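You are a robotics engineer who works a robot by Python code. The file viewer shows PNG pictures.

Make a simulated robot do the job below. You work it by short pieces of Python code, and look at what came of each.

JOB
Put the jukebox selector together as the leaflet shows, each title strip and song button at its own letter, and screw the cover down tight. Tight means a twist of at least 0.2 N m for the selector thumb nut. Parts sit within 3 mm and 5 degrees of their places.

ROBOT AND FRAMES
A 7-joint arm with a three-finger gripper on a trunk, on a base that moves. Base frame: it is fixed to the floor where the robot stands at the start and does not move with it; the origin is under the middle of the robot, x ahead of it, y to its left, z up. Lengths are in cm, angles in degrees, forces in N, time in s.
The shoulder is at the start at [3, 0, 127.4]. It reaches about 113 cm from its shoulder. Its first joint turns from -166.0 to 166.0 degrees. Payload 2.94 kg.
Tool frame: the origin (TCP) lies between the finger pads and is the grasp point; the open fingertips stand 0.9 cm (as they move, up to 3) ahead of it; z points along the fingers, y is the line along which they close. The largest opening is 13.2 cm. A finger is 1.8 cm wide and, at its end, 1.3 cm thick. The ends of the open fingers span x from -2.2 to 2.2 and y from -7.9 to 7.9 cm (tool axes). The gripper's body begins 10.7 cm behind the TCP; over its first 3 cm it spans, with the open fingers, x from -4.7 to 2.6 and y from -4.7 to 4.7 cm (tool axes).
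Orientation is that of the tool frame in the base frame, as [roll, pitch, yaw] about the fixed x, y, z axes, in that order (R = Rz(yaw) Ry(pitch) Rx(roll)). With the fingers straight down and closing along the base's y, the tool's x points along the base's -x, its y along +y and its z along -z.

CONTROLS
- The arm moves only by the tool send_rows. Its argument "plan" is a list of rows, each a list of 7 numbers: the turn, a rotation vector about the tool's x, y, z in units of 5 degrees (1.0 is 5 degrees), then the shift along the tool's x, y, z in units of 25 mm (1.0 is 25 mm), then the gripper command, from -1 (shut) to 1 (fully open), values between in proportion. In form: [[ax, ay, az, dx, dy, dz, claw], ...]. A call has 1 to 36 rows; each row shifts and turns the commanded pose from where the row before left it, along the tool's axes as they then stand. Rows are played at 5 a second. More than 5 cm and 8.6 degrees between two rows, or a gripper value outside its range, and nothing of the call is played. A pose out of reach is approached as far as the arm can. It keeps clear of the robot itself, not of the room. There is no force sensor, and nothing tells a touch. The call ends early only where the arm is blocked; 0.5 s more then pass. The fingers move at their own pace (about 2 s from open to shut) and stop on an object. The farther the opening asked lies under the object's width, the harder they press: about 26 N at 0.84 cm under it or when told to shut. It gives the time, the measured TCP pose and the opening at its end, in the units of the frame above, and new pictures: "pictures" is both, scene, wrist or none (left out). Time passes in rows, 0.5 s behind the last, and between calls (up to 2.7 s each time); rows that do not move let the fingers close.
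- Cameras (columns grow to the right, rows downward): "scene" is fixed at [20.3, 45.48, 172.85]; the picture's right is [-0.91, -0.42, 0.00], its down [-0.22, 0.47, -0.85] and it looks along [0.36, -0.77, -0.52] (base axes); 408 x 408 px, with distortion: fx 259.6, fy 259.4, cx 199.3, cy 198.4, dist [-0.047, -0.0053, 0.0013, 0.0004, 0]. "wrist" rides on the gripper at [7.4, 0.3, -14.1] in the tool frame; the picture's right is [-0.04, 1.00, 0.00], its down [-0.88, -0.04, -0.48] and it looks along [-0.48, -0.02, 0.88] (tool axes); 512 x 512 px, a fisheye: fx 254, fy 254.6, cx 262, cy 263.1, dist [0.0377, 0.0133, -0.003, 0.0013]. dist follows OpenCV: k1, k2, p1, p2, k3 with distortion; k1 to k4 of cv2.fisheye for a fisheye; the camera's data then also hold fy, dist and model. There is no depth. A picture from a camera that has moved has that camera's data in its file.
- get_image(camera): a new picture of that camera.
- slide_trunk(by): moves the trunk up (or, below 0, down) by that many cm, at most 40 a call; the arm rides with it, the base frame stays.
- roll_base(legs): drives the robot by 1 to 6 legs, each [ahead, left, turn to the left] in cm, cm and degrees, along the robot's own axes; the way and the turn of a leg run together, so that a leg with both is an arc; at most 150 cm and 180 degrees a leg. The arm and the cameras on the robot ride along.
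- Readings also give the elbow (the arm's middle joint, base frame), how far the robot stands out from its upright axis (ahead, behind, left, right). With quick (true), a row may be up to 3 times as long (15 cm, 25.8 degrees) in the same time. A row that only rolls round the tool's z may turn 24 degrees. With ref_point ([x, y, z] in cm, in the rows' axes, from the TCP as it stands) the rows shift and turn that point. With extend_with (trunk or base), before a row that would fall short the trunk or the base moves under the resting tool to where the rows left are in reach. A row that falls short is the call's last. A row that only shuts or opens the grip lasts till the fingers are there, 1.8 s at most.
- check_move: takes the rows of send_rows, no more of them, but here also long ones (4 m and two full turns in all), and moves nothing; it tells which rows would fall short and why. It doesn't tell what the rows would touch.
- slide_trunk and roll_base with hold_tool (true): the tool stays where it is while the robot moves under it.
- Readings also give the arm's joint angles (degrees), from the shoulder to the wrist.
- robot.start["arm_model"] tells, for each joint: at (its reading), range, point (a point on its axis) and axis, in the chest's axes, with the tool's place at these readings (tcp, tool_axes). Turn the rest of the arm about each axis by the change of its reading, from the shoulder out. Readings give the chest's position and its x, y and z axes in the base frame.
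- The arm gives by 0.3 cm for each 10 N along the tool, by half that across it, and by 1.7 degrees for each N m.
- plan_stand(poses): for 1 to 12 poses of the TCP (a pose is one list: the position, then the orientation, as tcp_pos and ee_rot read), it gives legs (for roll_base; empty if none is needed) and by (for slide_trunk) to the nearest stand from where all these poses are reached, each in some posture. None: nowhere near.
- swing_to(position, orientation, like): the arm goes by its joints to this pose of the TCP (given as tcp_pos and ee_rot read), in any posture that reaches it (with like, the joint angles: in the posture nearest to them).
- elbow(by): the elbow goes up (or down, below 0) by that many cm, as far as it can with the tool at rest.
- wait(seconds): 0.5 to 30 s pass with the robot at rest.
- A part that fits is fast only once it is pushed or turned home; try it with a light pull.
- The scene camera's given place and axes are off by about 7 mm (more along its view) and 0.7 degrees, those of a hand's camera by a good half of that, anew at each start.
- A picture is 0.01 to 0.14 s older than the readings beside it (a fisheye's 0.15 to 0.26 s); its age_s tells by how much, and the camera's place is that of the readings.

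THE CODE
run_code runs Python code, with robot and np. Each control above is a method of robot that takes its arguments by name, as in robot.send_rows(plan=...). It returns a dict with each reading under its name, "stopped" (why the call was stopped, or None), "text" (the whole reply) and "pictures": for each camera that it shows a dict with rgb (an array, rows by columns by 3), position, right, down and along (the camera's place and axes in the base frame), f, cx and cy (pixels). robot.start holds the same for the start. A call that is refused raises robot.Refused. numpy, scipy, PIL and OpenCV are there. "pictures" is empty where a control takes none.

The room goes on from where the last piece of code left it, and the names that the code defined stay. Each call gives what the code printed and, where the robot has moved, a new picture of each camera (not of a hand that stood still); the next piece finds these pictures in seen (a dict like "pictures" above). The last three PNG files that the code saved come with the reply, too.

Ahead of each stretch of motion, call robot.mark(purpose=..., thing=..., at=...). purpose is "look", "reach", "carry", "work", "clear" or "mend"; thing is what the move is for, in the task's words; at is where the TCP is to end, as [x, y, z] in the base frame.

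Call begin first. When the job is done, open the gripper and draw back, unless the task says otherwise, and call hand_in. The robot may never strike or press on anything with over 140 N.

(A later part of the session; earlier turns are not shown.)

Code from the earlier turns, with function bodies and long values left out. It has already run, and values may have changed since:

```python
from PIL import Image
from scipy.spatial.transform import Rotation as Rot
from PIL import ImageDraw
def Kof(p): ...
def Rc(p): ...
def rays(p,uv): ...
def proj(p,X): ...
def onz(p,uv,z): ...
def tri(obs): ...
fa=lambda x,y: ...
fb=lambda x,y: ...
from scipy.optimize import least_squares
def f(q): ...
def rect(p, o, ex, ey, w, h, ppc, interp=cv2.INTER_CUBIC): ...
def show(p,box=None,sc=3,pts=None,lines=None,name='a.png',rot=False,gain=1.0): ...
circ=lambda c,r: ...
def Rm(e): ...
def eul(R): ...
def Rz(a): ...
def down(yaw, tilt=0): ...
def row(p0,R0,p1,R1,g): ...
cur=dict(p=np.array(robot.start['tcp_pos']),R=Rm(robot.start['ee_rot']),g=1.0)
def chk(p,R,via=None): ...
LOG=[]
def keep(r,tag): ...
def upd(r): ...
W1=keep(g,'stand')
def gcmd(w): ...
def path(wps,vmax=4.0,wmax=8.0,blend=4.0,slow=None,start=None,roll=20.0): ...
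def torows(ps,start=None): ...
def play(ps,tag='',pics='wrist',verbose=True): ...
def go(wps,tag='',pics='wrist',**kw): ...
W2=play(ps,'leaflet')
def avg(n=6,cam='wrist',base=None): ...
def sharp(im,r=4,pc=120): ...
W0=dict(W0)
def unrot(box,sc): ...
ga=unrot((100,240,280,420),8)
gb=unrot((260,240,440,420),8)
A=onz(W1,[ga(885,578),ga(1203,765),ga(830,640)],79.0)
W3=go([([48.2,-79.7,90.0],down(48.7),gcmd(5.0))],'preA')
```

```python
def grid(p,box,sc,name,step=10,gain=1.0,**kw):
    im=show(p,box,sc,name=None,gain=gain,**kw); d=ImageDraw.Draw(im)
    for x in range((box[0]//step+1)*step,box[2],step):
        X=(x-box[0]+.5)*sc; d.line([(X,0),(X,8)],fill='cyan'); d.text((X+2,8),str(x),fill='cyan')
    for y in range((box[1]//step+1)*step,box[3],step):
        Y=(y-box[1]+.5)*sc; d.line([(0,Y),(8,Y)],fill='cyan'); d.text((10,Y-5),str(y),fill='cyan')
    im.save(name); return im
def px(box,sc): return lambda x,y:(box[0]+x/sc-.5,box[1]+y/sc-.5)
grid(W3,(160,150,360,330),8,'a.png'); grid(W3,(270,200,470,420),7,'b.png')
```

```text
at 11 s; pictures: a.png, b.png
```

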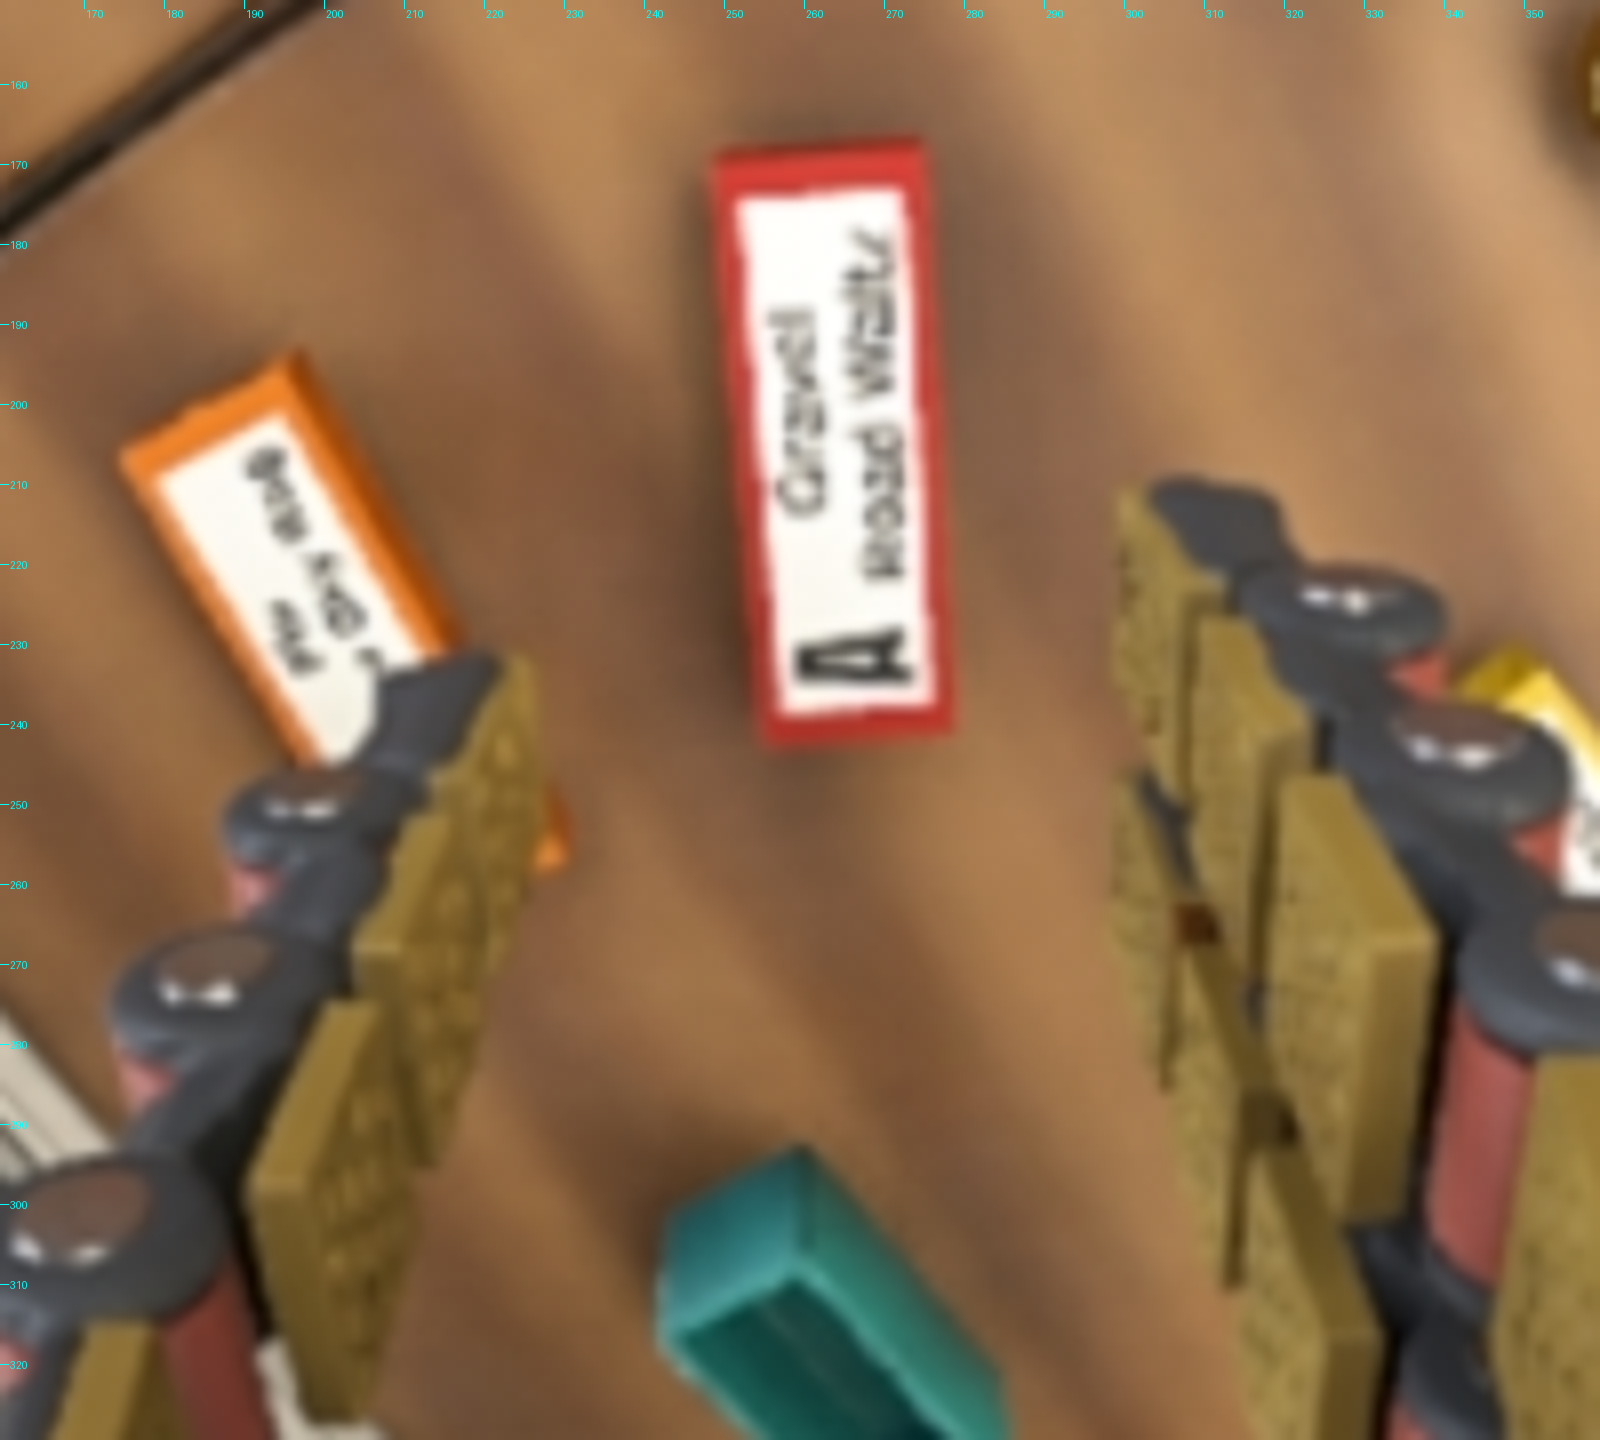

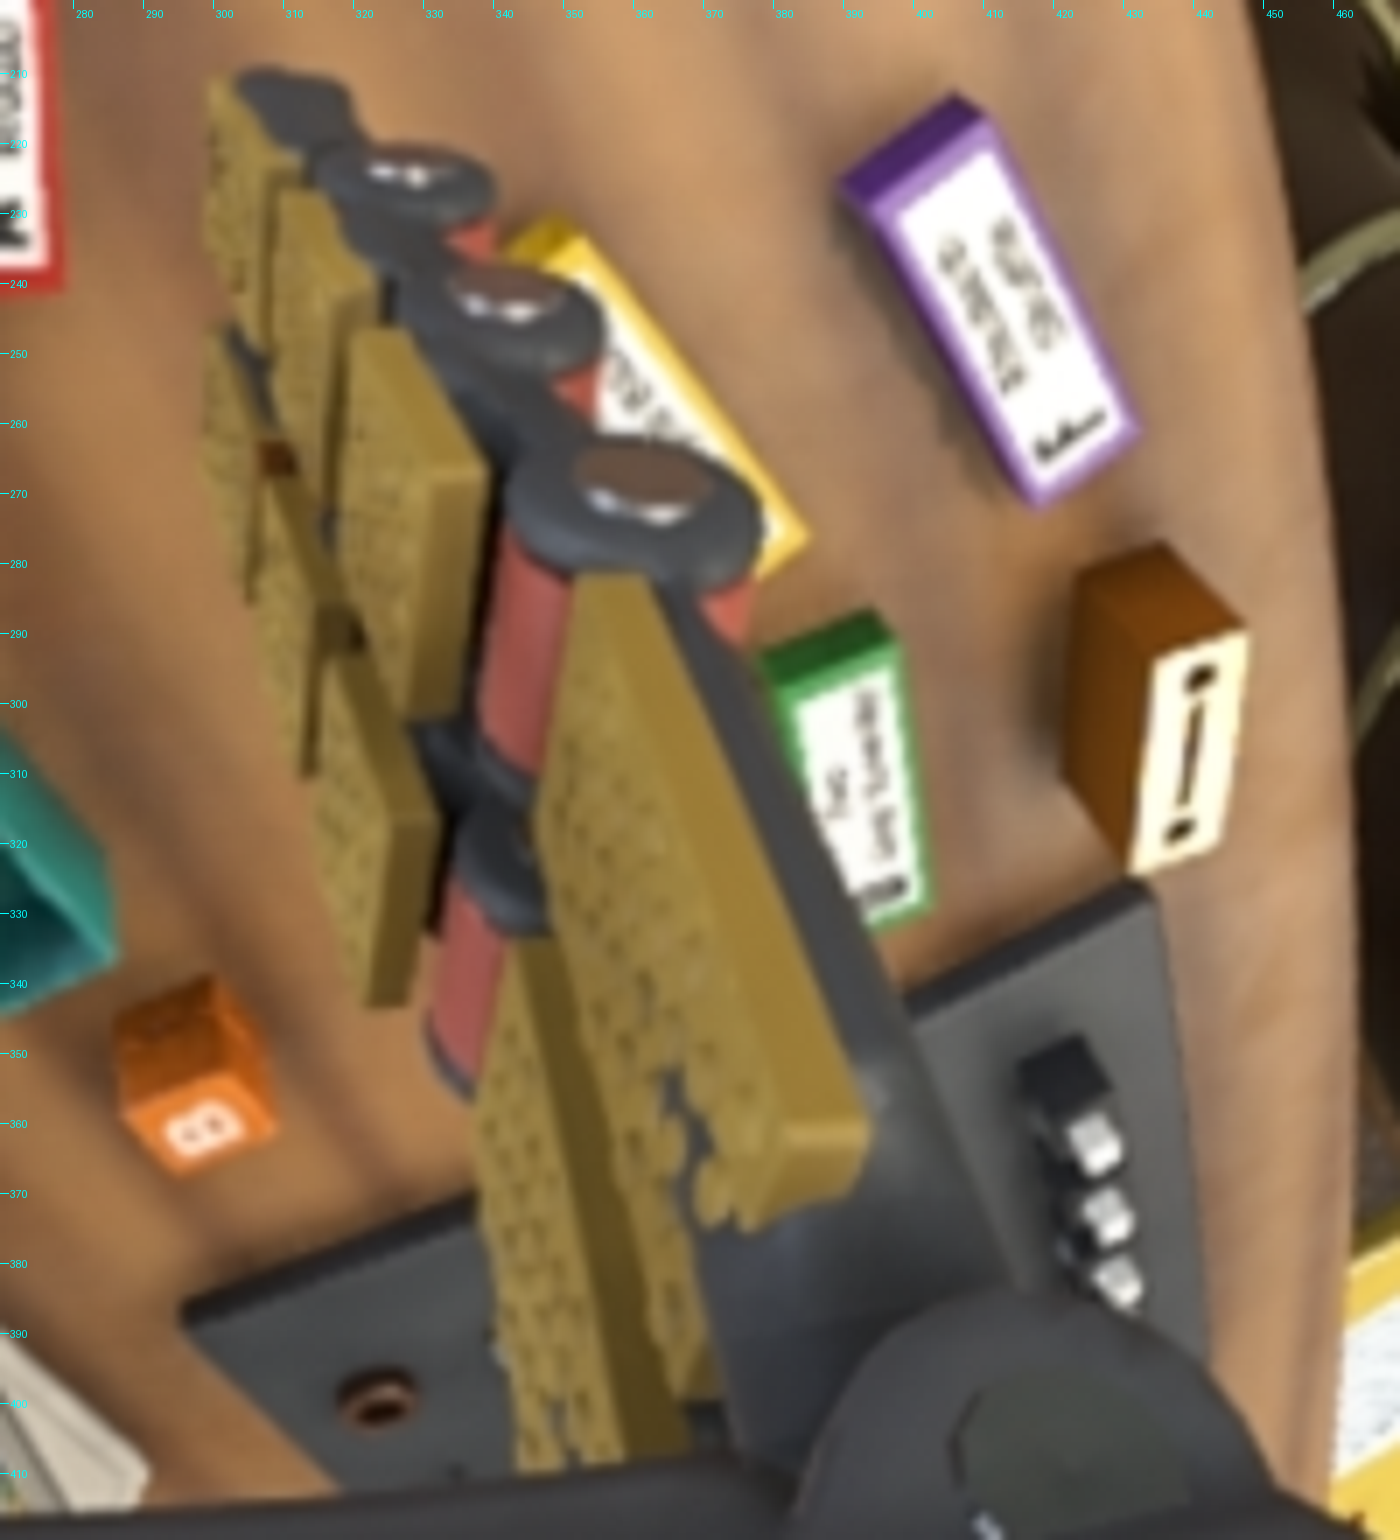

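```python
# nominal mount: mean of what the readings give
Ms=[W0,W1,W3]
tN=np.array([7.4,0.3,-14.1]); RN=Rot.from_matrix([p['R'].T@Rc(p) for p in Ms]).mean().as_matrix()
print(RN.round(4))
def mkcam(base,pos,R):
    q=dict(base); q['position']=np.array(pos); q['right'],q['down'],q['along']=R[:,0],R[:,1],R[:,2]; return q
def toolpose(p):
    R=Rc(p)@RN.T; return p['position']-R@tN,R
CAL=dict(dt=np.zeros(3),dr=np.zeros(3))
def mount(cal=None):
    cal=cal or CAL
    return tN+cal['dt'],Rot.from_rotvec(np.radians(cal['dr'])).as_matrix()@RN
def incam(p,cal=None):   # camera in the tool frame
    t,R=mount(cal); return mkcam(p,t,R)
def wcam(p,cal=None,d=None):
    tp,TR=p.get('pose') or toolpose(p)
    if d is not None: tp=tp+d[:3]; TR=Rot.from_rotvec(np.radians(d[3:])).as_matrix()@TR
    t,R=mount(cal); return mkcam(p,tp+TR@t,TR@R)
def onplane(p,uv,axis,val):
    d=rays(p,uv); t=(val-p['position'][axis])/d[:,axis]; return p['position']+d*t[:,None]
a3=px((160,150),8); b3=px((270,200),7)
T=incam(W3)
print('tips x known',onplane(T,[a3(1122,487)],0,2.2),onplane(T,[a3(528,657)],0,0.9))
print('tips y known',onplane(T,[a3(1122,487),a3(1118,735),a3(1115,778),a3(1112,950)],1,2.5),onplane(T,[a3(528,657),a3(538,830)],1,-2.5))
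OBS={}
def add(view,f,**k):
    for n,xy in k.items(): OBS.setdefault(n,{})[view]=f(*xy)
VIEWS={'W0':W0,'W1':W1,'W2':W2,'W3':W3}
add('W3',a3,A_FR=(736,200),A_NR=(904,188),A_FL=(780,716),A_NL=(936,703),B_FR=(154,481),B_NR=(279,410))
add('W3',b3,F_FR=(896,205),F_NR=(991,145),F_FL=(1042,480),F_NL=(1123,425),D_FR=(793,705),D_NR=(889,666),D_NL=(917,900),hR=(1201,677),hL=(1179,831),btnB=(203,1127),pFR=(183,1322),pNR=(1158,897),sockC=(378,1403))
add('W1',ga,A_FL=(905,593),A_FR=(1180,765),A_NR=(1135,816),A_NL=(862,640),B_FR=(1178,500),B_NR=(1170,557),F_FL=(94,1104),F_FR=(515,1104),F_NR=(525,1220),F_NL=(94,1220),lBR=(1168,338),nutR=(992,149),nutL=(762,101))
add('W1',gb,D_FR=(1329,818),D_NR=(1296,908),D_NL=(942,830),hL=(836,1009),hR=(1058,1090),btnB=(1345,285),pFR=(1030,208),pNR=(640,1055),sockC=(785,238),lBL=(836,138))
add('W0',fb,hL=(776,254),hR=(682,222),btnB=(632,524),pFR=(790,570),pNR=(880,236),sockC=(891,557),lBL=(893,612),lBR=(180,505),nutR=(254,581),nutL=(352,603))
u3=unrot((0,0,512,512),3)
add('W2',u3,lBL=(199,1421),lBR=(1338,1381),nutR=(1214,1332),nutL=(1060,1370))
add('W3',u3,lBR=(1163,829),nutR=(1136,664),lBL=(664,308))
def ba(views,obs,sp=0.12,sr=0.15,spx=0.5,extra=None,verbose=True):
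    vn=list(views); pn=[n for n in obs if len(obs[n])>=2]
    X0=np.array([tri([(wcam(views[v]),uv) for v,uv in obs[n].items()])[0] for n in pn])
    def un(x): return dict(dt=x[:3],dr=x[3:6]),x[6:6+6*len(vn)].reshape(-1,6),x[6+6*len(vn):].reshape(-1,3)
    idx={v:[i for i,n in enumerate(pn) if v in obs[n]] for v in vn}
    def res(x):
        cal,D,X=un(x); r=[cal['dt']/0.3,cal['dr']/0.35,(D[:,:3]/sp).ravel(),(D[:,3:]/sr).ravel()]
        for j,v in enumerate(vn):
            if idx[v]: r.append(((proj(wcam(views[v],cal,D[j]),X[idx[v]])-np.array([obs[pn[i]][v] for i in idx[v]]))/spx).ravel())
        if extra: r.append(extra(cal,dict(zip(pn,X))))
        return np.concatenate(r)
    s=least_squares(res,np.r_[CAL['dt'],CAL['dr'],np.zeros(6*len(vn)),X0.ravel()],loss='soft_l1',f_scale=2)
    cal,D,X=un(s.x); C=np.linalg.inv(s.jac.T@s.jac)
    if verbose:
        print('cal',cal,'sd',np.sqrt(np.diag(C))[:6],'cost',s.cost)
        for j,v in enumerate(vn): print(v,D[j])
        for i,n in enumerate(pn): print(n,X[i],{v:np.round(proj(wcam(views[v],cal,D[vn.index(v)]),X[i])[0]-obs[n][v],1).tolist() for v in obs[n]})
    return cal,dict(zip(vn,D)),dict(zip(pn,X))
cal,D,PT=ba(VIEWS,OBS)
```

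```text
[[-0.04 -0.88 -0.47]
 [ 1.   -0.04 -0.02]
 [-0.   -0.48  0.88]]
tips x known [[2.2  2.79 3.15]] [[ 0.9  -2.57  2.92]]
tips y known [[ 2.81  2.5   1.14]
 [ 0.7   2.5   1.11]
 [ 0.26  2.5   1.22]
 [-1.32  2.5   1.11]] [[ 1.05 -2.5   2.52]
 [-0.41 -2.5   2.04]]
cal {'dt': array([-0.28, -0.05,  0.41]), 'dr': array([ 0.33, -0.19, -0.18])} sd [0.22 0.19 0.24 0.22 0.19 0.15] cost 28.649867116965815
W0 [-0.06 -0.01 -0.06  0.07  0.06  0.05]
W1 [ 0.01 -0.    0.18 -0.08  0.01 -0.07]
W2 [ 0.06 -0.07 -0.01 -0.06 -0.04  0.01]
W3 [-0.01  0.09 -0.08  0.03 -0.05  0.01]
A_FR [ 46.68 -82.62  79.45] {'W3': [0.0, -0.3], 'W1': [0.3, 0.3]}
A_NR [ 45.2  -81.29  79.36] {'W3': [-0.0, 0.6], 'W1': [-0.7, -0.6]}
A_FL [ 50.8  -77.57  79.89] {'W3': [0.0, -0.5], 'W1': [0.5, 0.7]}
A_NL [ 49.26 -76.29  79.88] {'W3': [0.0, -0.0], 'W1': [0.0, 0.1]}
B_FR [ 54.28 -85.37  79.89] {'W3': [0.0, -0.1], 'W1': [0.2, 0.2]}
B_NR [ 52.61 -84.77  79.51] {'W3': [-0.0, 0.3], 'W1': [-0.4, -0.4]}
F_FR [ 38.73 -67.84  79.67] {'W3': [-0.1, 0.8], 'W1': [-0.6, -0.7]}
F_NR [ 36.78 -67.65  79.62] {'W3': [0.1, -0.3], 'W1': [0.2, 0.2]}
F_FL [ 38.98 -61.13  79.64] {'W3': [-0.1, 0.9], 'W1': [-0.5, -0.6]}
F_NL [ 37.07 -60.99  79.53] {'W3': [0.0, -0.3], 'W1': [0.2, 0.2]}
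D_FR [ 44.98 -60.47  79.67] {'W3': [-0.0, 0.1], 'W1': [-0.1, -0.1]}
D_NR [ 43.09 -59.85  79.65] {'W3': [0.0, -0.3], 'W1': [0.1, 0.2]}
D_NL [ 45.3  -53.56  79.57] {'W3': [0.0, -0.4], 'W1': [0.2, 0.4]}
hR [ 38.35 -56.36  81.48] {'W3': [0.0, 0.0], 'W1': [-0.1, -0.0], 'W0': [0.1, 0.0]}
hL [ 40.1  -52.72  81.44] {'W3': [0.0, 0.0], 'W1': [0.0, 0.1], 'W0': [-0.1, -0.3]}
btnB [ 58.82 -61.04  81.14] {'W3': [0.0, 0.0], 'W1': [-0.2, -0.2], 'W0': [0.2, 0.3]}
pFR [ 65.14 -53.51  79.46] {'W3': [-0.1, 0.6], 'W1': [-0.0, -0.6], 'W0': [-0.3, -0.2]}
pNR [ 40.89 -48.54  79.51] {'W3': [-0.1, -0.7], 'W1': [0.9, 0.8], 'W0': [-0.6, -0.5]}
sockC [ 63.27 -47.98  80.36] {'W3': [0.0, 0.2], 'W1': [-0.2, -0.8], 'W0': [0.0, 0.7]}
lBR [ 61.61 -88.39  79.26] {'W1': [-0.0, 0.7], 'W0': [-0.0, -0.6], 'W2': [0.1, 0.2], 'W3': [0.3, -0.2]}
nutR [ 64.64 -83.59  82.18] {'W1': [-0.1, 0.1], 'W0': [0.2, 0.1], 'W2': [-0.0, -0.2], 'W3': [-0.1, 0.0]}
nutL [ 65.93 -77.91  82.17] {'W1': [-0.0, -0.0], 'W0': [0.3, -0.0], 'W2': [-0.1, 0.0]}
lBL [ 70.93 -47.68  78.76] {'W1': [-0.2, 0.1], 'W0': [0.4, 0.1], 'W2': [-0.1, 0.0], 'W3': [0.2, -0.1]}
at 11 s; pictures: none, as the robot has not moved
```

```python
tips=np.array([[2.2,6.6,.9],[.4,6.6,.9],[-.4,6.6,.9],[-2.2,6.6,.9],[.9,-6.6,.9],[-.9,-6.6,.9]])
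T2=incam(W2,cal); T2n=incam(W2)
print(proj(T2,tips),proj(T2n,tips))
grid(T2,(345,205,455,330),12,'a.png',pts=[(tips,'red')],gain=1.3)
grid(T2,(90,235,190,335),12,'b.png',pts=[(tips,'red')],gain=1.3)
```

```text
[[366.65 217.58]
 [363.19 243.63]
 [361.57 254.52]
 [357.83 277.4 ]
 [162.4  243.4 ]
 [167.86 267.26]] [[362.04 219.91]
 [358.93 245.2 ]
 [357.46 255.77]
 [354.07 278.04]
 [163.67 246.02]
 [169.02 269.18]]
at 11 s; pictures: a.png, b.png
```

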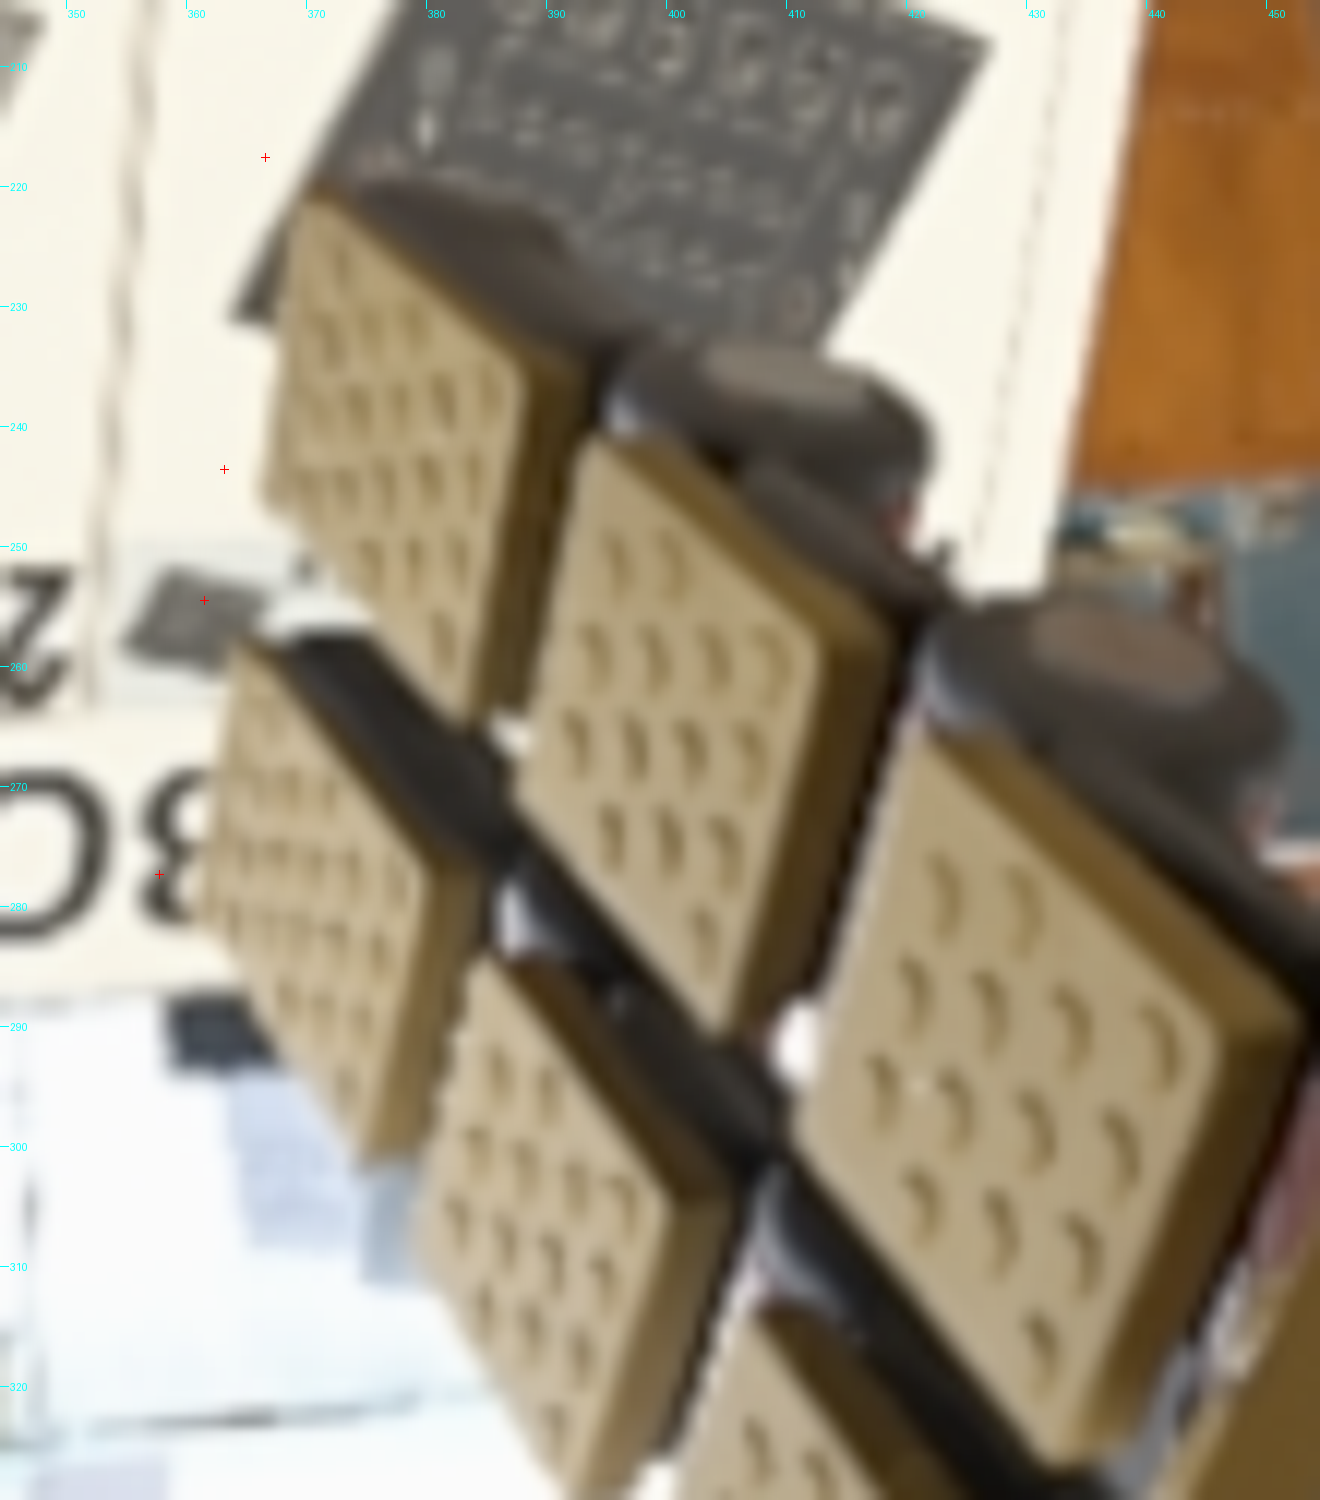

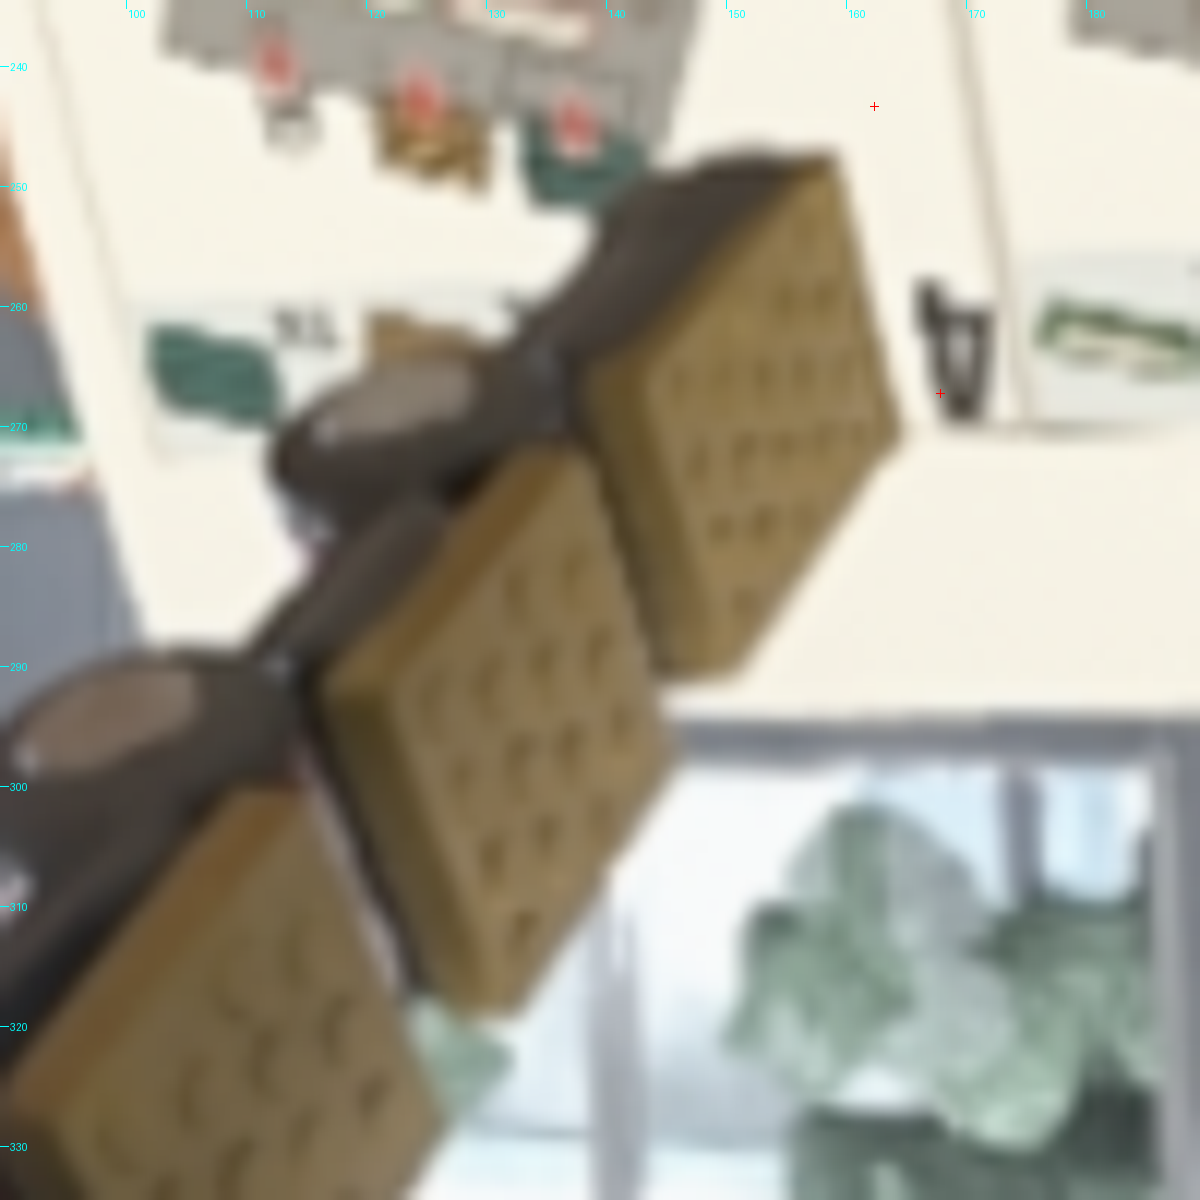

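```python
fr=px((345,205),12); fl=px((90,235),12)
FO=[] # (centre, side of pad, y sign, edge index, uv)
for k,(a,b) in enumerate([((308,195),(257,500)),((525,378),(460,725)),((592,440),(513,790)),((820,648),(715,1035)),((918,735),(793,1130)),((1220,1040),(1060,1465))]): FO+=[(1,1,1,k,fr(*a)),(1,-1,1,k,fr(*b))]
for k,(a,b) in enumerate([((233,640),(188,912)),((425,872),(360,1170)),((478,960),(410,1240)),((668,1210),None)]):
    FO.append((-1,1,1,k,fr(*a)))
    if b: FO.append((-1,-1,1,k,fr(*b)))
for k,(a,b) in enumerate([((835,152),(905,440)),((640,378),(735,680)),((585,452),(683,755)),((388,700),(515,1020)),((305,795),(447,1120)),((50,1120),None)]):
    FO.append((0,1,-1,k,fl(*a)))
    if b: FO.append((0,-1,-1,k,fl(*b)))
FOa=np.array([f[:4] for f in FO]); FOuv=np.array([f[4] for f in FO])
def fing(q):
    w,c=q[0],q[1]; yz=q[2:].reshape(6,2)[FOa[:,3]]
    return np.c_[FOa[:,0]*c+FOa[:,1]*w,FOa[:,2]*yz[:,0],yz[:,1]]
q0=np.r_[.9,1.3,np.c_[np.full(6,6.6),[.9,-1,-1.5,-3.5,-4,-6]].ravel()]
def fres(cal,q): return np.r_[((proj(incam(W2,cal),fing(q))-FOuv)/0.5).ravel(),(q[0]-.9)/.03,(q[1]-1.3)/.04,(q[2]-6.62)/0.06,(q[3]-.85)/.12]
s=least_squares(lambda x:np.r_[fres(dict(dt=x[:3],dr=x[3:6]),x[6:]),x[:3]/.3,x[3:6]/.35],np.r_[np.zeros(6),q0])
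print(s.x,s.cost,np.sqrt(np.diag(np.linalg.inv(s.jac.T@s.jac)))[:6])
Hf=np.linalg.inv(np.linalg.inv(s.jac.T@s.jac)[:6,:6])-np.diag([1/.09]*3+[1/.1225]*3); xf=s.x[:6]
H0=np.linalg.inv(np.linalg.inv(s.jac.T@s.jac)[:6,:6]); w_,V_=np.linalg.eigh(H0); Lf=(V_*np.sqrt(w_)).T
extraF=lambda cal,X:0.7*Lf@(np.r_[cal['dt'],cal['dr']]-xf)
cal,D,PT=ba(VIEWS,OBS,extra=extraF)
T=incam(W3,cal)
print('tips x known',onplane(T,[a3(1122,487)],0,2.2),onplane(T,[a3(528,657)],0,0.9))
```

```text
[-0.2  -0.04  0.62  0.26 -0.19 -0.08  0.87  1.31  6.69  0.75  6.81 -1.71  6.81 -2.37  6.86 -4.34  6.9  -4.99  6.96 -6.95] 13.151429810203734 [0.08 0.05 0.15 0.14 0.25 0.11]
cal {'dt': array([-0.19, -0.05,  0.53]), 'dr': array([ 0.24, -0.18, -0.11])} sd [0.07 0.04 0.13 0.12 0.15 0.09] cost 29.103410672160933
W0 [-0.05  0.   -0.05  0.07  0.04  0.07]
W1 [ 0.01  0.01  0.18 -0.07  0.02 -0.06]
W2 [ 0.03 -0.1  -0.02 -0.08 -0.02 -0.01]
W3 [ 0.01  0.09 -0.07  0.02 -0.06  0.02]
A_FR [ 46.63 -82.66  79.2 ] {'W3': [0.0, -0.2], 'W1': [0.3, 0.3]}
A_NR [ 45.14 -81.32  79.12] {'W3': [-0.0, 0.6], 'W1': [-0.8, -0.7]}
A_FL [ 50.77 -77.6   79.66] {'W3': [0.0, -0.5], 'W1': [0.5, 0.7]}
A_NL [ 49.23 -76.31  79.65] {'W3': [0.0, -0.0], 'W1': [0.0, 0.1]}
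B_FR [ 54.27 -85.44  79.62] {'W3': [0.0, -0.1], 'W1': [0.2, 0.2]}
B_NR [ 52.59 -84.83  79.25] {'W3': [-0.0, 0.3], 'W1': [-0.4, -0.4]}
F_FR [ 38.66 -67.83  79.48] {'W3': [-0.1, 0.8], 'W1': [-0.6, -0.7]}
F_NR [ 36.7  -67.63  79.43] {'W3': [0.0, -0.3], 'W1': [0.2, 0.2]}
F_FL [ 38.92 -61.09  79.46] {'W3': [-0.1, 0.9], 'W1': [-0.5, -0.6]}
F_NL [ 37.   -60.96  79.36] {'W3': [0.0, -0.3], 'W1': [0.2, 0.2]}
D_FR [ 44.94 -60.44  79.49] {'W3': [-0.0, 0.1], 'W1': [-0.1, -0.1]}
D_NR [ 43.04 -59.82  79.47] {'W3': [0.0, -0.3], 'W1': [0.2, 0.2]}
D_NL [ 45.26 -53.51  79.4 ] {'W3': [0.0, -0.4], 'W1': [0.2, 0.4]}
hR [ 38.29 -56.32  81.32] {'W3': [0.0, 0.0], 'W1': [-0.0, -0.0], 'W0': [0.1, 0.0]}
hL [ 40.05 -52.67  81.28] {'W3': [0.0, 0.0], 'W1': [0.0, 0.2], 'W0': [-0.1, -0.3]}
btnB [ 58.83 -61.03  80.95] {'W3': [0.0, 0.0], 'W1': [-0.2, -0.2], 'W0': [0.2, 0.3]}
pFR [ 65.17 -53.48  79.27] {'W3': [-0.1, 0.6], 'W1': [-0.0, -0.6], 'W0': [-0.3, -0.2]}
pNR [ 40.85 -48.48  79.35] {'W3': [-0.1, -0.7], 'W1': [0.9, 0.8], 'W0': [-0.6, -0.5]}
sockC [ 63.3  -47.94  80.18] {'W3': [0.0, 0.2], 'W1': [-0.2, -0.8], 'W0': [0.0, 0.7]}
lBR [ 61.67 -88.49  78.95] {'W1': [0.0, 0.7], 'W0': [-0.0, -0.6], 'W2': [0.1, 0.2], 'W3': [0.2, -0.2]}
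nutR [ 64.71 -83.66  81.91] {'W1': [-0.0, 0.1], 'W0': [0.2, 0.1], 'W2': [-0.0, -0.2], 'W3': [-0.1, -0.0]}
nutL [ 66.01 -77.97  81.9 ] {'W1': [0.0, -0.0], 'W0': [0.3, -0.0], 'W2': [-0.1, 0.0]}
lBL [ 70.98 -47.63  78.57] {'W1': [-0.2, 0.1], 'W0': [0.4, 0.1], 'W2': [-0.1, 0.0], 'W3': [0.2, -0.1]}
tips x known [[2.2  2.57 2.9 ]] [[ 0.9  -2.57  2.78]]
at 11 s; pictures: none, as the robot has not moved
```

```python
CAL.update(cal)
for v in VIEWS: VIEWS[v]['d']=D[v]
def cam(p): return wcam(p,None,p.get('d'))
from scipy.ndimage import map_coordinates, gaussian_filter1d
def img32(p): return p['f32'] if 'f32' in p else p['rgb'].astype(np.float32)
def edge_find(c,P,Tn,rng=2.5,ch=None,sign=0):
    uv=proj(c,P); t=proj(c,P+Tn*0.02)-uv; t/=np.linalg.norm(t,axis=1)[:,None]+1e-12; n=np.c_[-t[:,1],t[:,0]]
    ss=np.arange(-rng-1.5,rng+1.51,0.25); I=img32(c)
    prof=0
    for o in (-0.7,0,0.7):
        q=uv[:,None,:]+ss[None,:,None]*n[:,None,:]+o*t[:,None,:]
        prof=prof+np.stack([map_coordinates(I[...,k],[q[...,1],q[...,0]],order=1,mode='nearest') for k in range(3)],-1)/3
    g=gaussian_filter1d(prof,2.0,axis=1,order=1)*4
    m=np.linalg.norm(g,axis=2) if ch is None else np.abs(g@np.asarray(ch,float))
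    w=m*np.exp(-0.5*(ss/(rng*1.0))**2); w[:,np.abs(ss)>rng]=0
    i=np.clip(w.argmax(1),1,len(ss)-2); r=np.arange(len(i))
    for _ in range(4):
        i=np.clip(i+np.sign(m[r,i+1]-m[r,i-1]).astype(int)*(np.maximum(m[r,i+1],m[r,i-1])>m[r,i]),1,len(ss)-2)
    a,b,cc=m[r,i-1],m[r,i],m[r,i+1]; off=np.clip(0.5*(a-cc)/(a-2*b+cc-1e-9),-1,1)
    s=ss[i]+off*.25
    return uv+s[:,None]*n,n,b
def seg(a,b,n=10,trim=.12):
    a=np.asarray(a,float); b=np.asarray(b,float); t=np.linspace(trim,1-trim,n)[:,None]
    return a+(b-a)*t,np.tile((b-a)/np.linalg.norm(b-a),(n,1))
def cat(L): return np.concatenate([l[0] for l in L]),np.concatenate([l[1] for l in L])
def boxpts(c,yaw,L,W,H):
    R=Rz(yaw); top=np.array(c)+np.array([[L/2,W/2,0],[-L/2,W/2,0],[-L/2,-W/2,0],[L/2,-W/2,0]])@R.T
    return top,top-[0,0,H]
def boxedges(c,yaw,L,W,H,eye,c0=None,n=10,vis=None):
    top,bot=boxpts(c,yaw,L,W,H); E=[seg(top[i],top[(i+1)%4],n) for i in range(4)]
    if H>0:
        for i in range(4):
            if vis[i]: E.append(seg(bot[i],bot[(i+1)%4],n))
            if vis[i]!=vis[i-1]: E.append(seg(top[i],bot[i],3,.25))
    return cat(E)
def boxvis(c,yaw,L,W,H,cm,minpx=2.5):
    top,bot=boxpts(c,yaw,L,W,H); out=[]
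    for i in range(4):
        m=(top[i]+top[(i+1)%4])/2; nn=m-np.array(c); e=proj(cm,[top[i],top[(i+1)%4],m,m-[0,0,H]]); t=e[1]-e[0]; t/=np.linalg.norm(t); dd=e[3]-e[2]
        out.append(bool((cm['position']-m)@nn>0 and abs(t[0]*dd[1]-t[1]*dd[0])>minpx))
    return out
def efit(fn,x0,sig,rngs=(3,2,1.5,1.5),thr=8,verbose=True,masks=None):
    """fn(x)->list of (cam,P,T); Gauss prior x0+-sig"""
    x0=np.array(x0,float); sig=np.array(sig,float); x=x0.copy()
    for rng in rngs:
        M=[]
        for j,(c,P,Tn) in enumerate(fn(x)):
            q,n,b=edge_find(c,P,Tn,rng); ok=b>thr
            mk=c.get('mask')
            if mk is not None: ok&=~mk[np.clip(q[:,1].round().astype(int),0,511),np.clip(q[:,0].round().astype(int),0,511)]
            M.append((q,n,ok))
        def res(x): return np.concatenate([(((proj(c,P)-q)*n).sum(1)/0.4)[ok] for (c,P,_),(q,n,ok) in zip(fn(x),M)])
        nr=len(res(x))
        def full(z):
            r=res(x0+z*sig); return np.r_[np.sign(r)*np.sqrt(np.log1p((r/1.5)**2))*1.5,z]
        s=least_squares(full,(x-x0)/sig); x=x0+s.x*sig
    r=res(x)*.4; sd=np.sqrt(np.diag(np.linalg.inv(s.jac.T@s.jac)))*sig
    if verbose: print('fit',x.round(2),'sd',sd.round(2),'n',nr,'med px',np.median(np.abs(r)).round(2))
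    efit.last=[(c,P,q[ok]) for (c,P,_),(q,n,ok) in zip(fn(x),M)]
    return x
def overlay(L,name,sc=None,pad=14,gain=1.0,size=760,extra=None):
    ims=[]
    for c,P,q in L:
        uv=proj(c,P); lo=np.floor(uv.min(0)-pad).astype(int); hi=np.ceil(uv.max(0)+pad).astype(int)
        s=sc or size/max(hi-lo); box=(lo[0],lo[1],hi[0],hi[1]); im=show(c,box,s,name=None,gain=gain); d=ImageDraw.Draw(im)
        for x,y in (uv-lo+.5)*s: d.ellipse([x-2,y-2,x+2,y+2],fill='cyan')
        if q is not None:
            for x,y in (q-lo+.5)*s: d.ellipse([x-1,y-1,x+1,y+1],fill='magenta')
        ims.append(im)
    W=sum(i.size[0] for i in ims); H=max(i.size[1] for i in ims); out=Image.new('RGB',(W,H)); x=0
    for i in ims: out.paste(i,(x,0)); x+=i.size[0]
    out.save(name)
c1,c3=cam(W1),cam(W3)
def fitbox(cs,x0,sig,**kw):
    vis=[boxvis(x0[:3],*x0[3:7],c) for c in cs]
    return efit(lambda x:[(c,)+boxedges(x[:3],*x[3:7],None,vis=v) for c,v in zip(cs,vis)],x0,sig,**kw)
xF=fitbox([c1,c3],[37.82,-64.38,79.42,87.6,7.6,2.55,1.3],[.3,.3,.3,3,.3,.3,.3]); overlay(efit.last,'a.png')
xA=fitbox([c1,c3],[47.95,-79.45,79.42,50.7,7.6,2.55,1.3],[.3,.3,.3,3,.3,.3,.3]); overlay(efit.last,'b.png')
xD=fitbox([c1],[45.1,-57.0,79.42,70.7,7.6,2.55,1.3],[.3,.3,.01,3,.3,.3,.3]); overlay(efit.last,'c.png')
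```

```text
fit [ 37.91 -64.49  79.2   87.94   6.95   2.25   1.21] sd [0.01 0.01 0.02 0.26 0.02 0.02 0.03] n 112 med px 0.16
fit [ 47.83 -79.61  79.36  50.32   7.15   2.01   1.36] sd [0.01 0.01 0.03 0.28 0.02 0.02 0.04] n 96 med px 0.2
fit [ 45.05 -56.91  79.42  71.16   6.76   2.07   1.5 ] sd [0.02 0.01 0.01 0.45 0.03 0.03 0.04] n 66 med px 0.15
at 11 s; pictures: a.png, b.png, c.png
```

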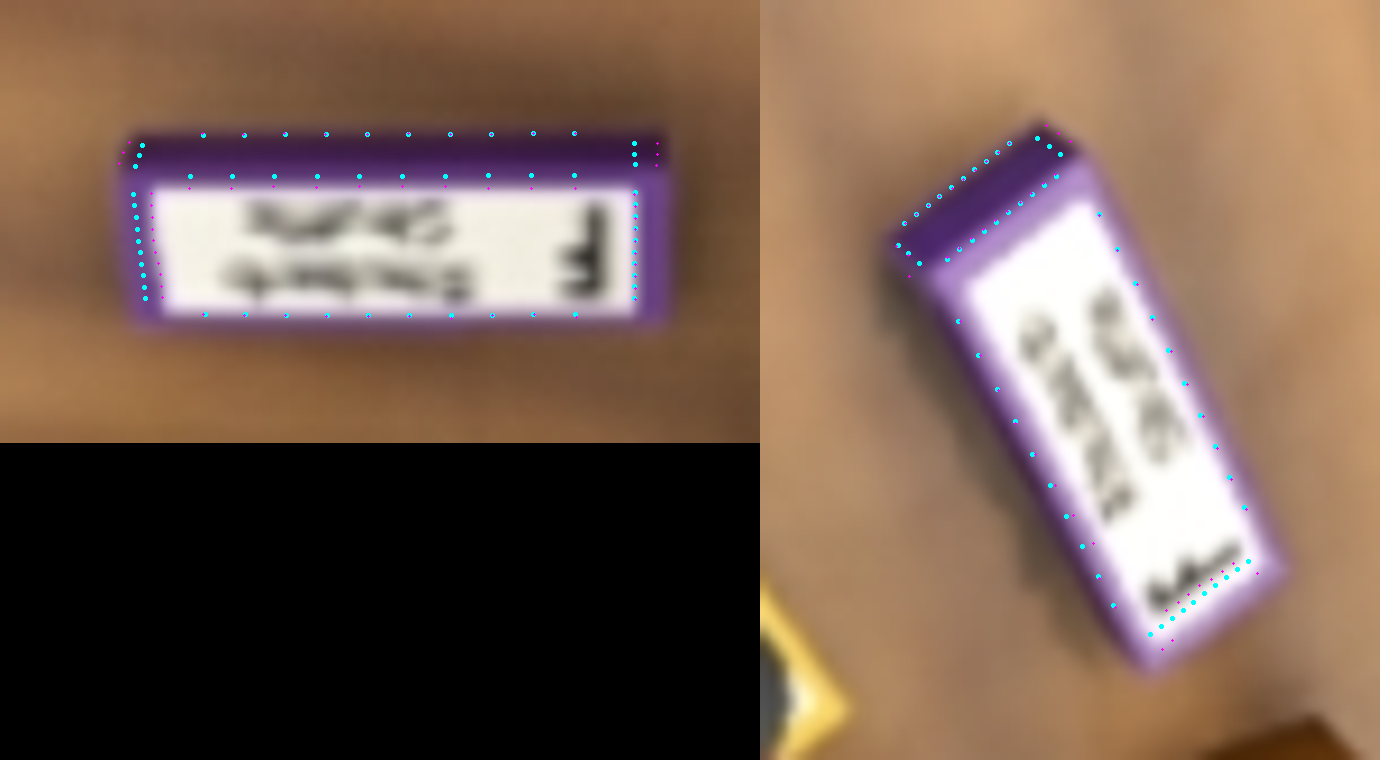

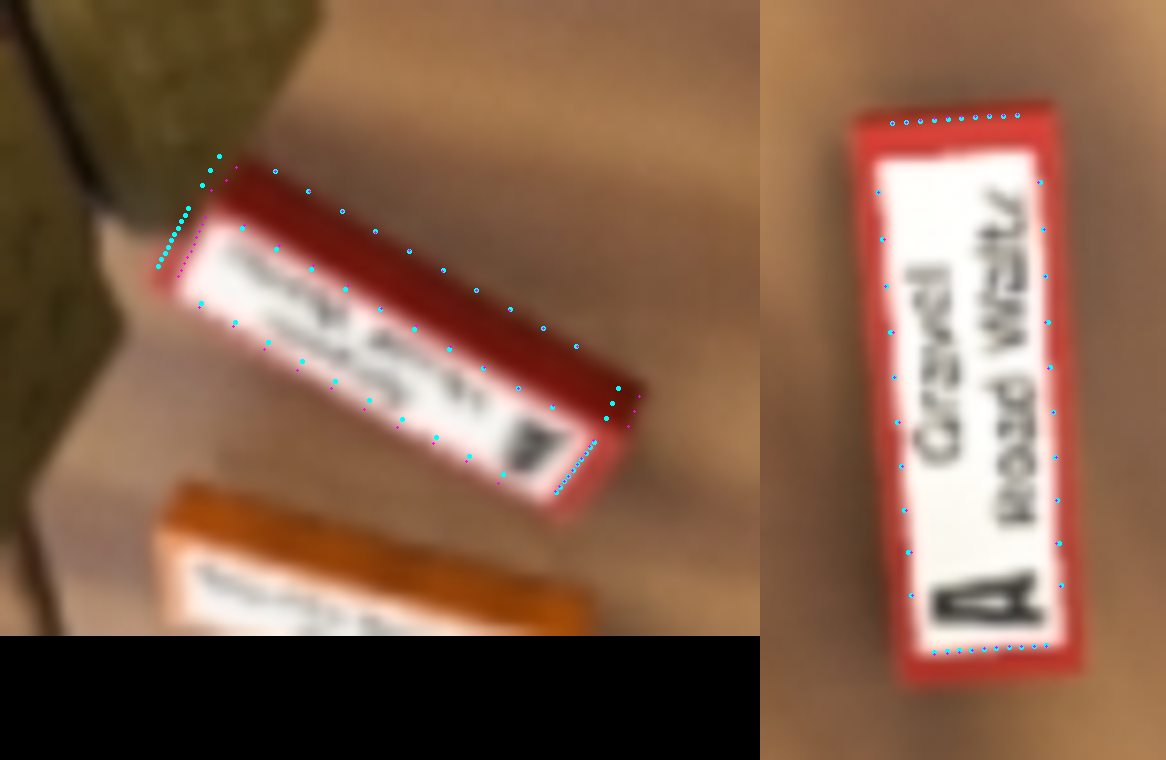

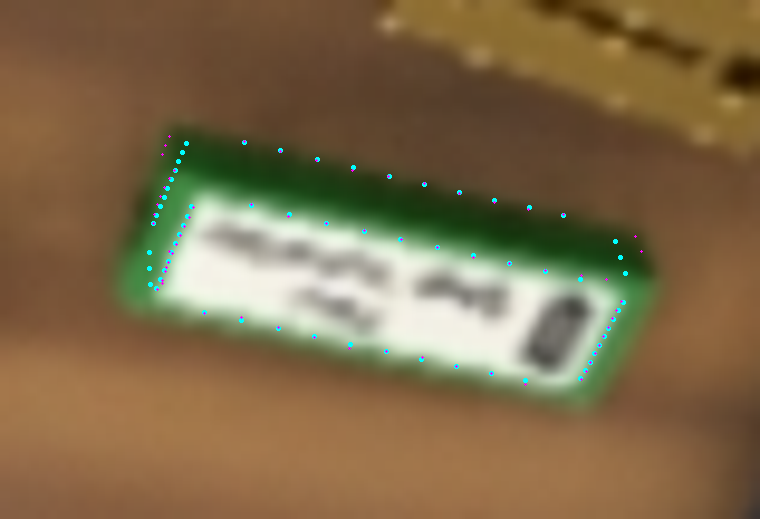

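```python
def fitlabel(cs,x0,sig,**kw):
    return efit(lambda x:[(c,)+boxedges(x[:3],x[3],x[4],x[5],0,None,n=14) for c in cs],x0,sig,**kw)
xF=fitlabel([c1,c3],[37.82,-64.38,79.42,87.6,6.7,1.95],[.3,.3,.3,3,.2,.2],thr=20)
xA=fitlabel([c1,c3],[47.95,-79.45,79.42,50.7,6.7,1.95],[.3,.3,.3,3,.2,.2],thr=20); overlay(efit.last,'b.png')
xD=fitlabel([c1],[45.1,-57.0,79.42,70.7,6.7,1.95],[.3,.3,.01,3,.2,.2],thr=20)
xC=fitlabel([c1],[44.3,-67.3,79.42,90,6.7,1.95],[.5,.5,.01,3,.2,.2],thr=20)
xB=fitlabel([c1,c3],[54.5,-81.9,79.42,70,6.7,1.95],[.5,.5,.1,3,.05,.05],thr=20,rngs=(4,3,2,1.5))
def loc(X,x): return (np.asarray(X)-x[:3])@Rz(x[3])
print('A outer',loc(onz(c3,[a3(712,157),a3(926,146),a3(762,746),a3(957,733)],xA[2]),xA))
print('F outer',loc(onz(c1,[ga(62,1097),ga(547,1097),ga(554,1234),ga(60,1234)],xF[2]),xF))
for x,uv in ((xF,ga(300,1265)),(xA,ga(970,768)),(xD,gb(1110,920)),(xC,ga(440,946))):
    d=rays(c1,uv)[0]@Rz(x[3]); o=loc(c1['position'],x); print('bottom',o+d*(1.3-o[1])/d[1])
o=loc(c3['position'],xF); d=rays(c3,b3(895,135))[0]@Rz(xF[3]); print(o+d*(-3.8-o[0])/d[0])
print(toolpose(W3)[0],W3['tcp'],cur['p'])
```

```text
fit [ 37.88 -64.32  79.45  87.84   6.68   2.08] sd [0.01 0.01 0.01 0.29 0.02 0.02] n 112 med px 0.17
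fit [ 47.95 -79.45  79.43  50.35   6.69   2.01] sd [0.01 0.01 0.02 0.27 0.02 0.02] n 112 med px 0.2
fit [ 45.05 -56.9   79.42  71.3    6.73   2.08] sd [0.02 0.01 0.01 0.48 0.02 0.03] n 56 med px 0.1
fit [ 44.14 -67.43  79.42  90.     6.3    2.37] sd [0.02 0.01 0.01 0.59 0.02 0.03] n 56 med px 0.19
fit [ 54.43 -81.94  79.53  72.64   6.73   1.99] sd [0.02 0.01 0.03 0.48 0.02 0.02] n 90 med px 0.21
A outer [[-3.87 -1.26  0.  ]
 [-3.83  1.26  0.  ]
 [ 3.8  -1.28  0.  ]
 [ 3.78  1.29  0.  ]]
F outer [[ 3.83 -1.16  0.  ]
 [-3.95 -1.17  0.  ]
 [-3.8   1.34  0.  ]
 [ 3.83  1.32  0.  ]]
bottom [ 0.08  1.3  -1.07]
bottom [ 0.21  1.3  -1.1 ]
bottom [-0.01  1.3  -1.1 ]
bottom [ 0.24  1.3  -1.14]
[-3.8  -0.01 -1.23]
[ 48.17 -79.51  90.32] [ 48.   -79.47  90.27] [ 48.2 -79.7  90. ]
at 11 s; pictures: b.png
```

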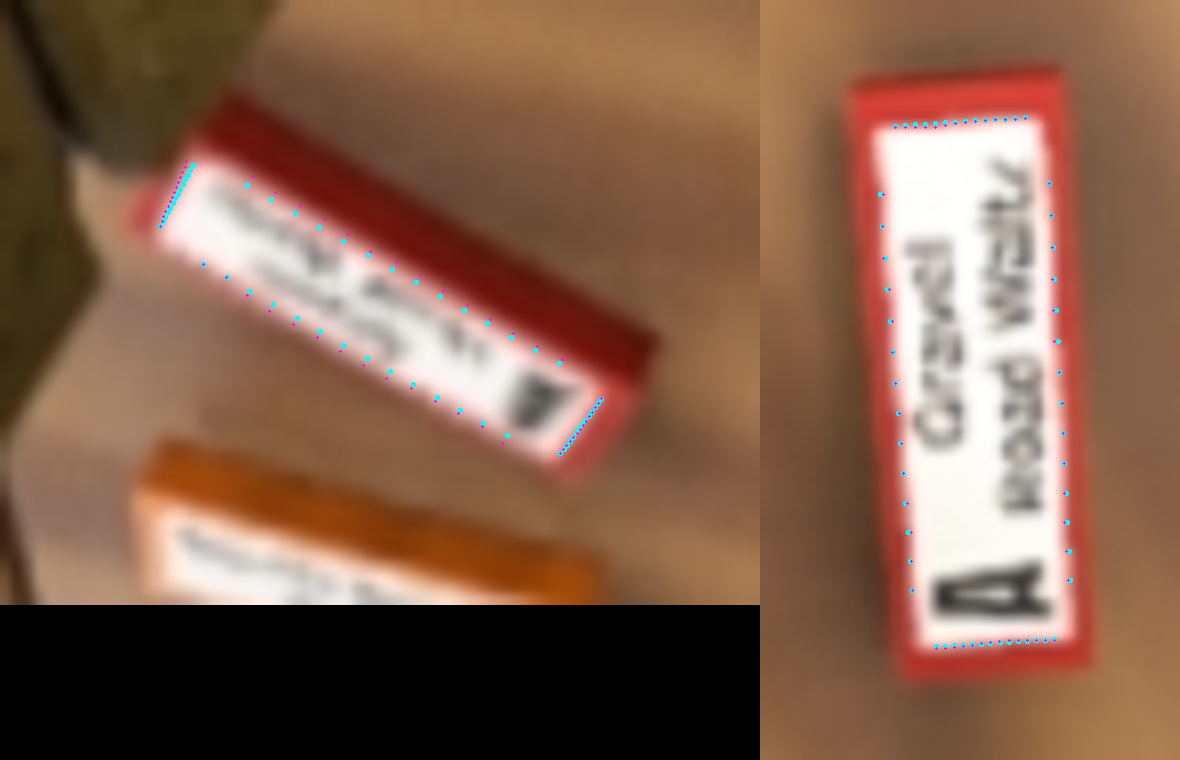

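```python
def actual(p):
    tp,TR=toolpose(p); d=p.get('d')
    if d is not None: tp=tp+d[:3]; TR=Rot.from_rotvec(np.radians(d[3:])).as_matrix()@TR
    return tp,TR
OFF=dict(p=np.zeros(3),R=np.eye(3))
def setoff(p):
    tp,TR=actual(p); OFF['p']=cur['p']-tp; OFF['R']=cur['R']@TR.T
def C(p,R,g=None): return (np.array(p,float)+OFF['p'],OFF['R']@R,g)
def grip(g,n=1): return [(cur['p'],cur['R'],g)]*n
def hold(ps,g,n=1): return ps+[(ps[-1][0],ps[-1][1],g)]*n
setoff(W3); print(OFF['p'])
robot.mark(purpose='reach',thing='title strip A',at=[47.95,-79.45,81.75])
ps=path([C([47.95,-79.45,85],down(50.35),gcmd(4.2)),C([47.95,-79.45,81.75],down(50.35),gcmd(4.0))],slow=(1.5,0.8))
W4=play(hold(hold(ps,ps[-1][2]),-1,2),'gripA'); avg(4,base=W4)
print(toolpose(W4)[0])
grid(W4,(190,150,340,330),8,'a.png')
```

```text
[ 0.02 -0.28 -0.24]
gripA rows 9 t 14.2 tcp [ 47.93 -79.73  81.59] err [-0.04 -0.    0.08] rot err [-0.03  0.09 -0.26] gap 0.0 J [66.9, 47.5, 24.0, 57.8, -0.4, 50.4, -116.8]
[ 48.1  -79.63  81.45]
at 14 s; pictures: scene, wrist, a.png
```

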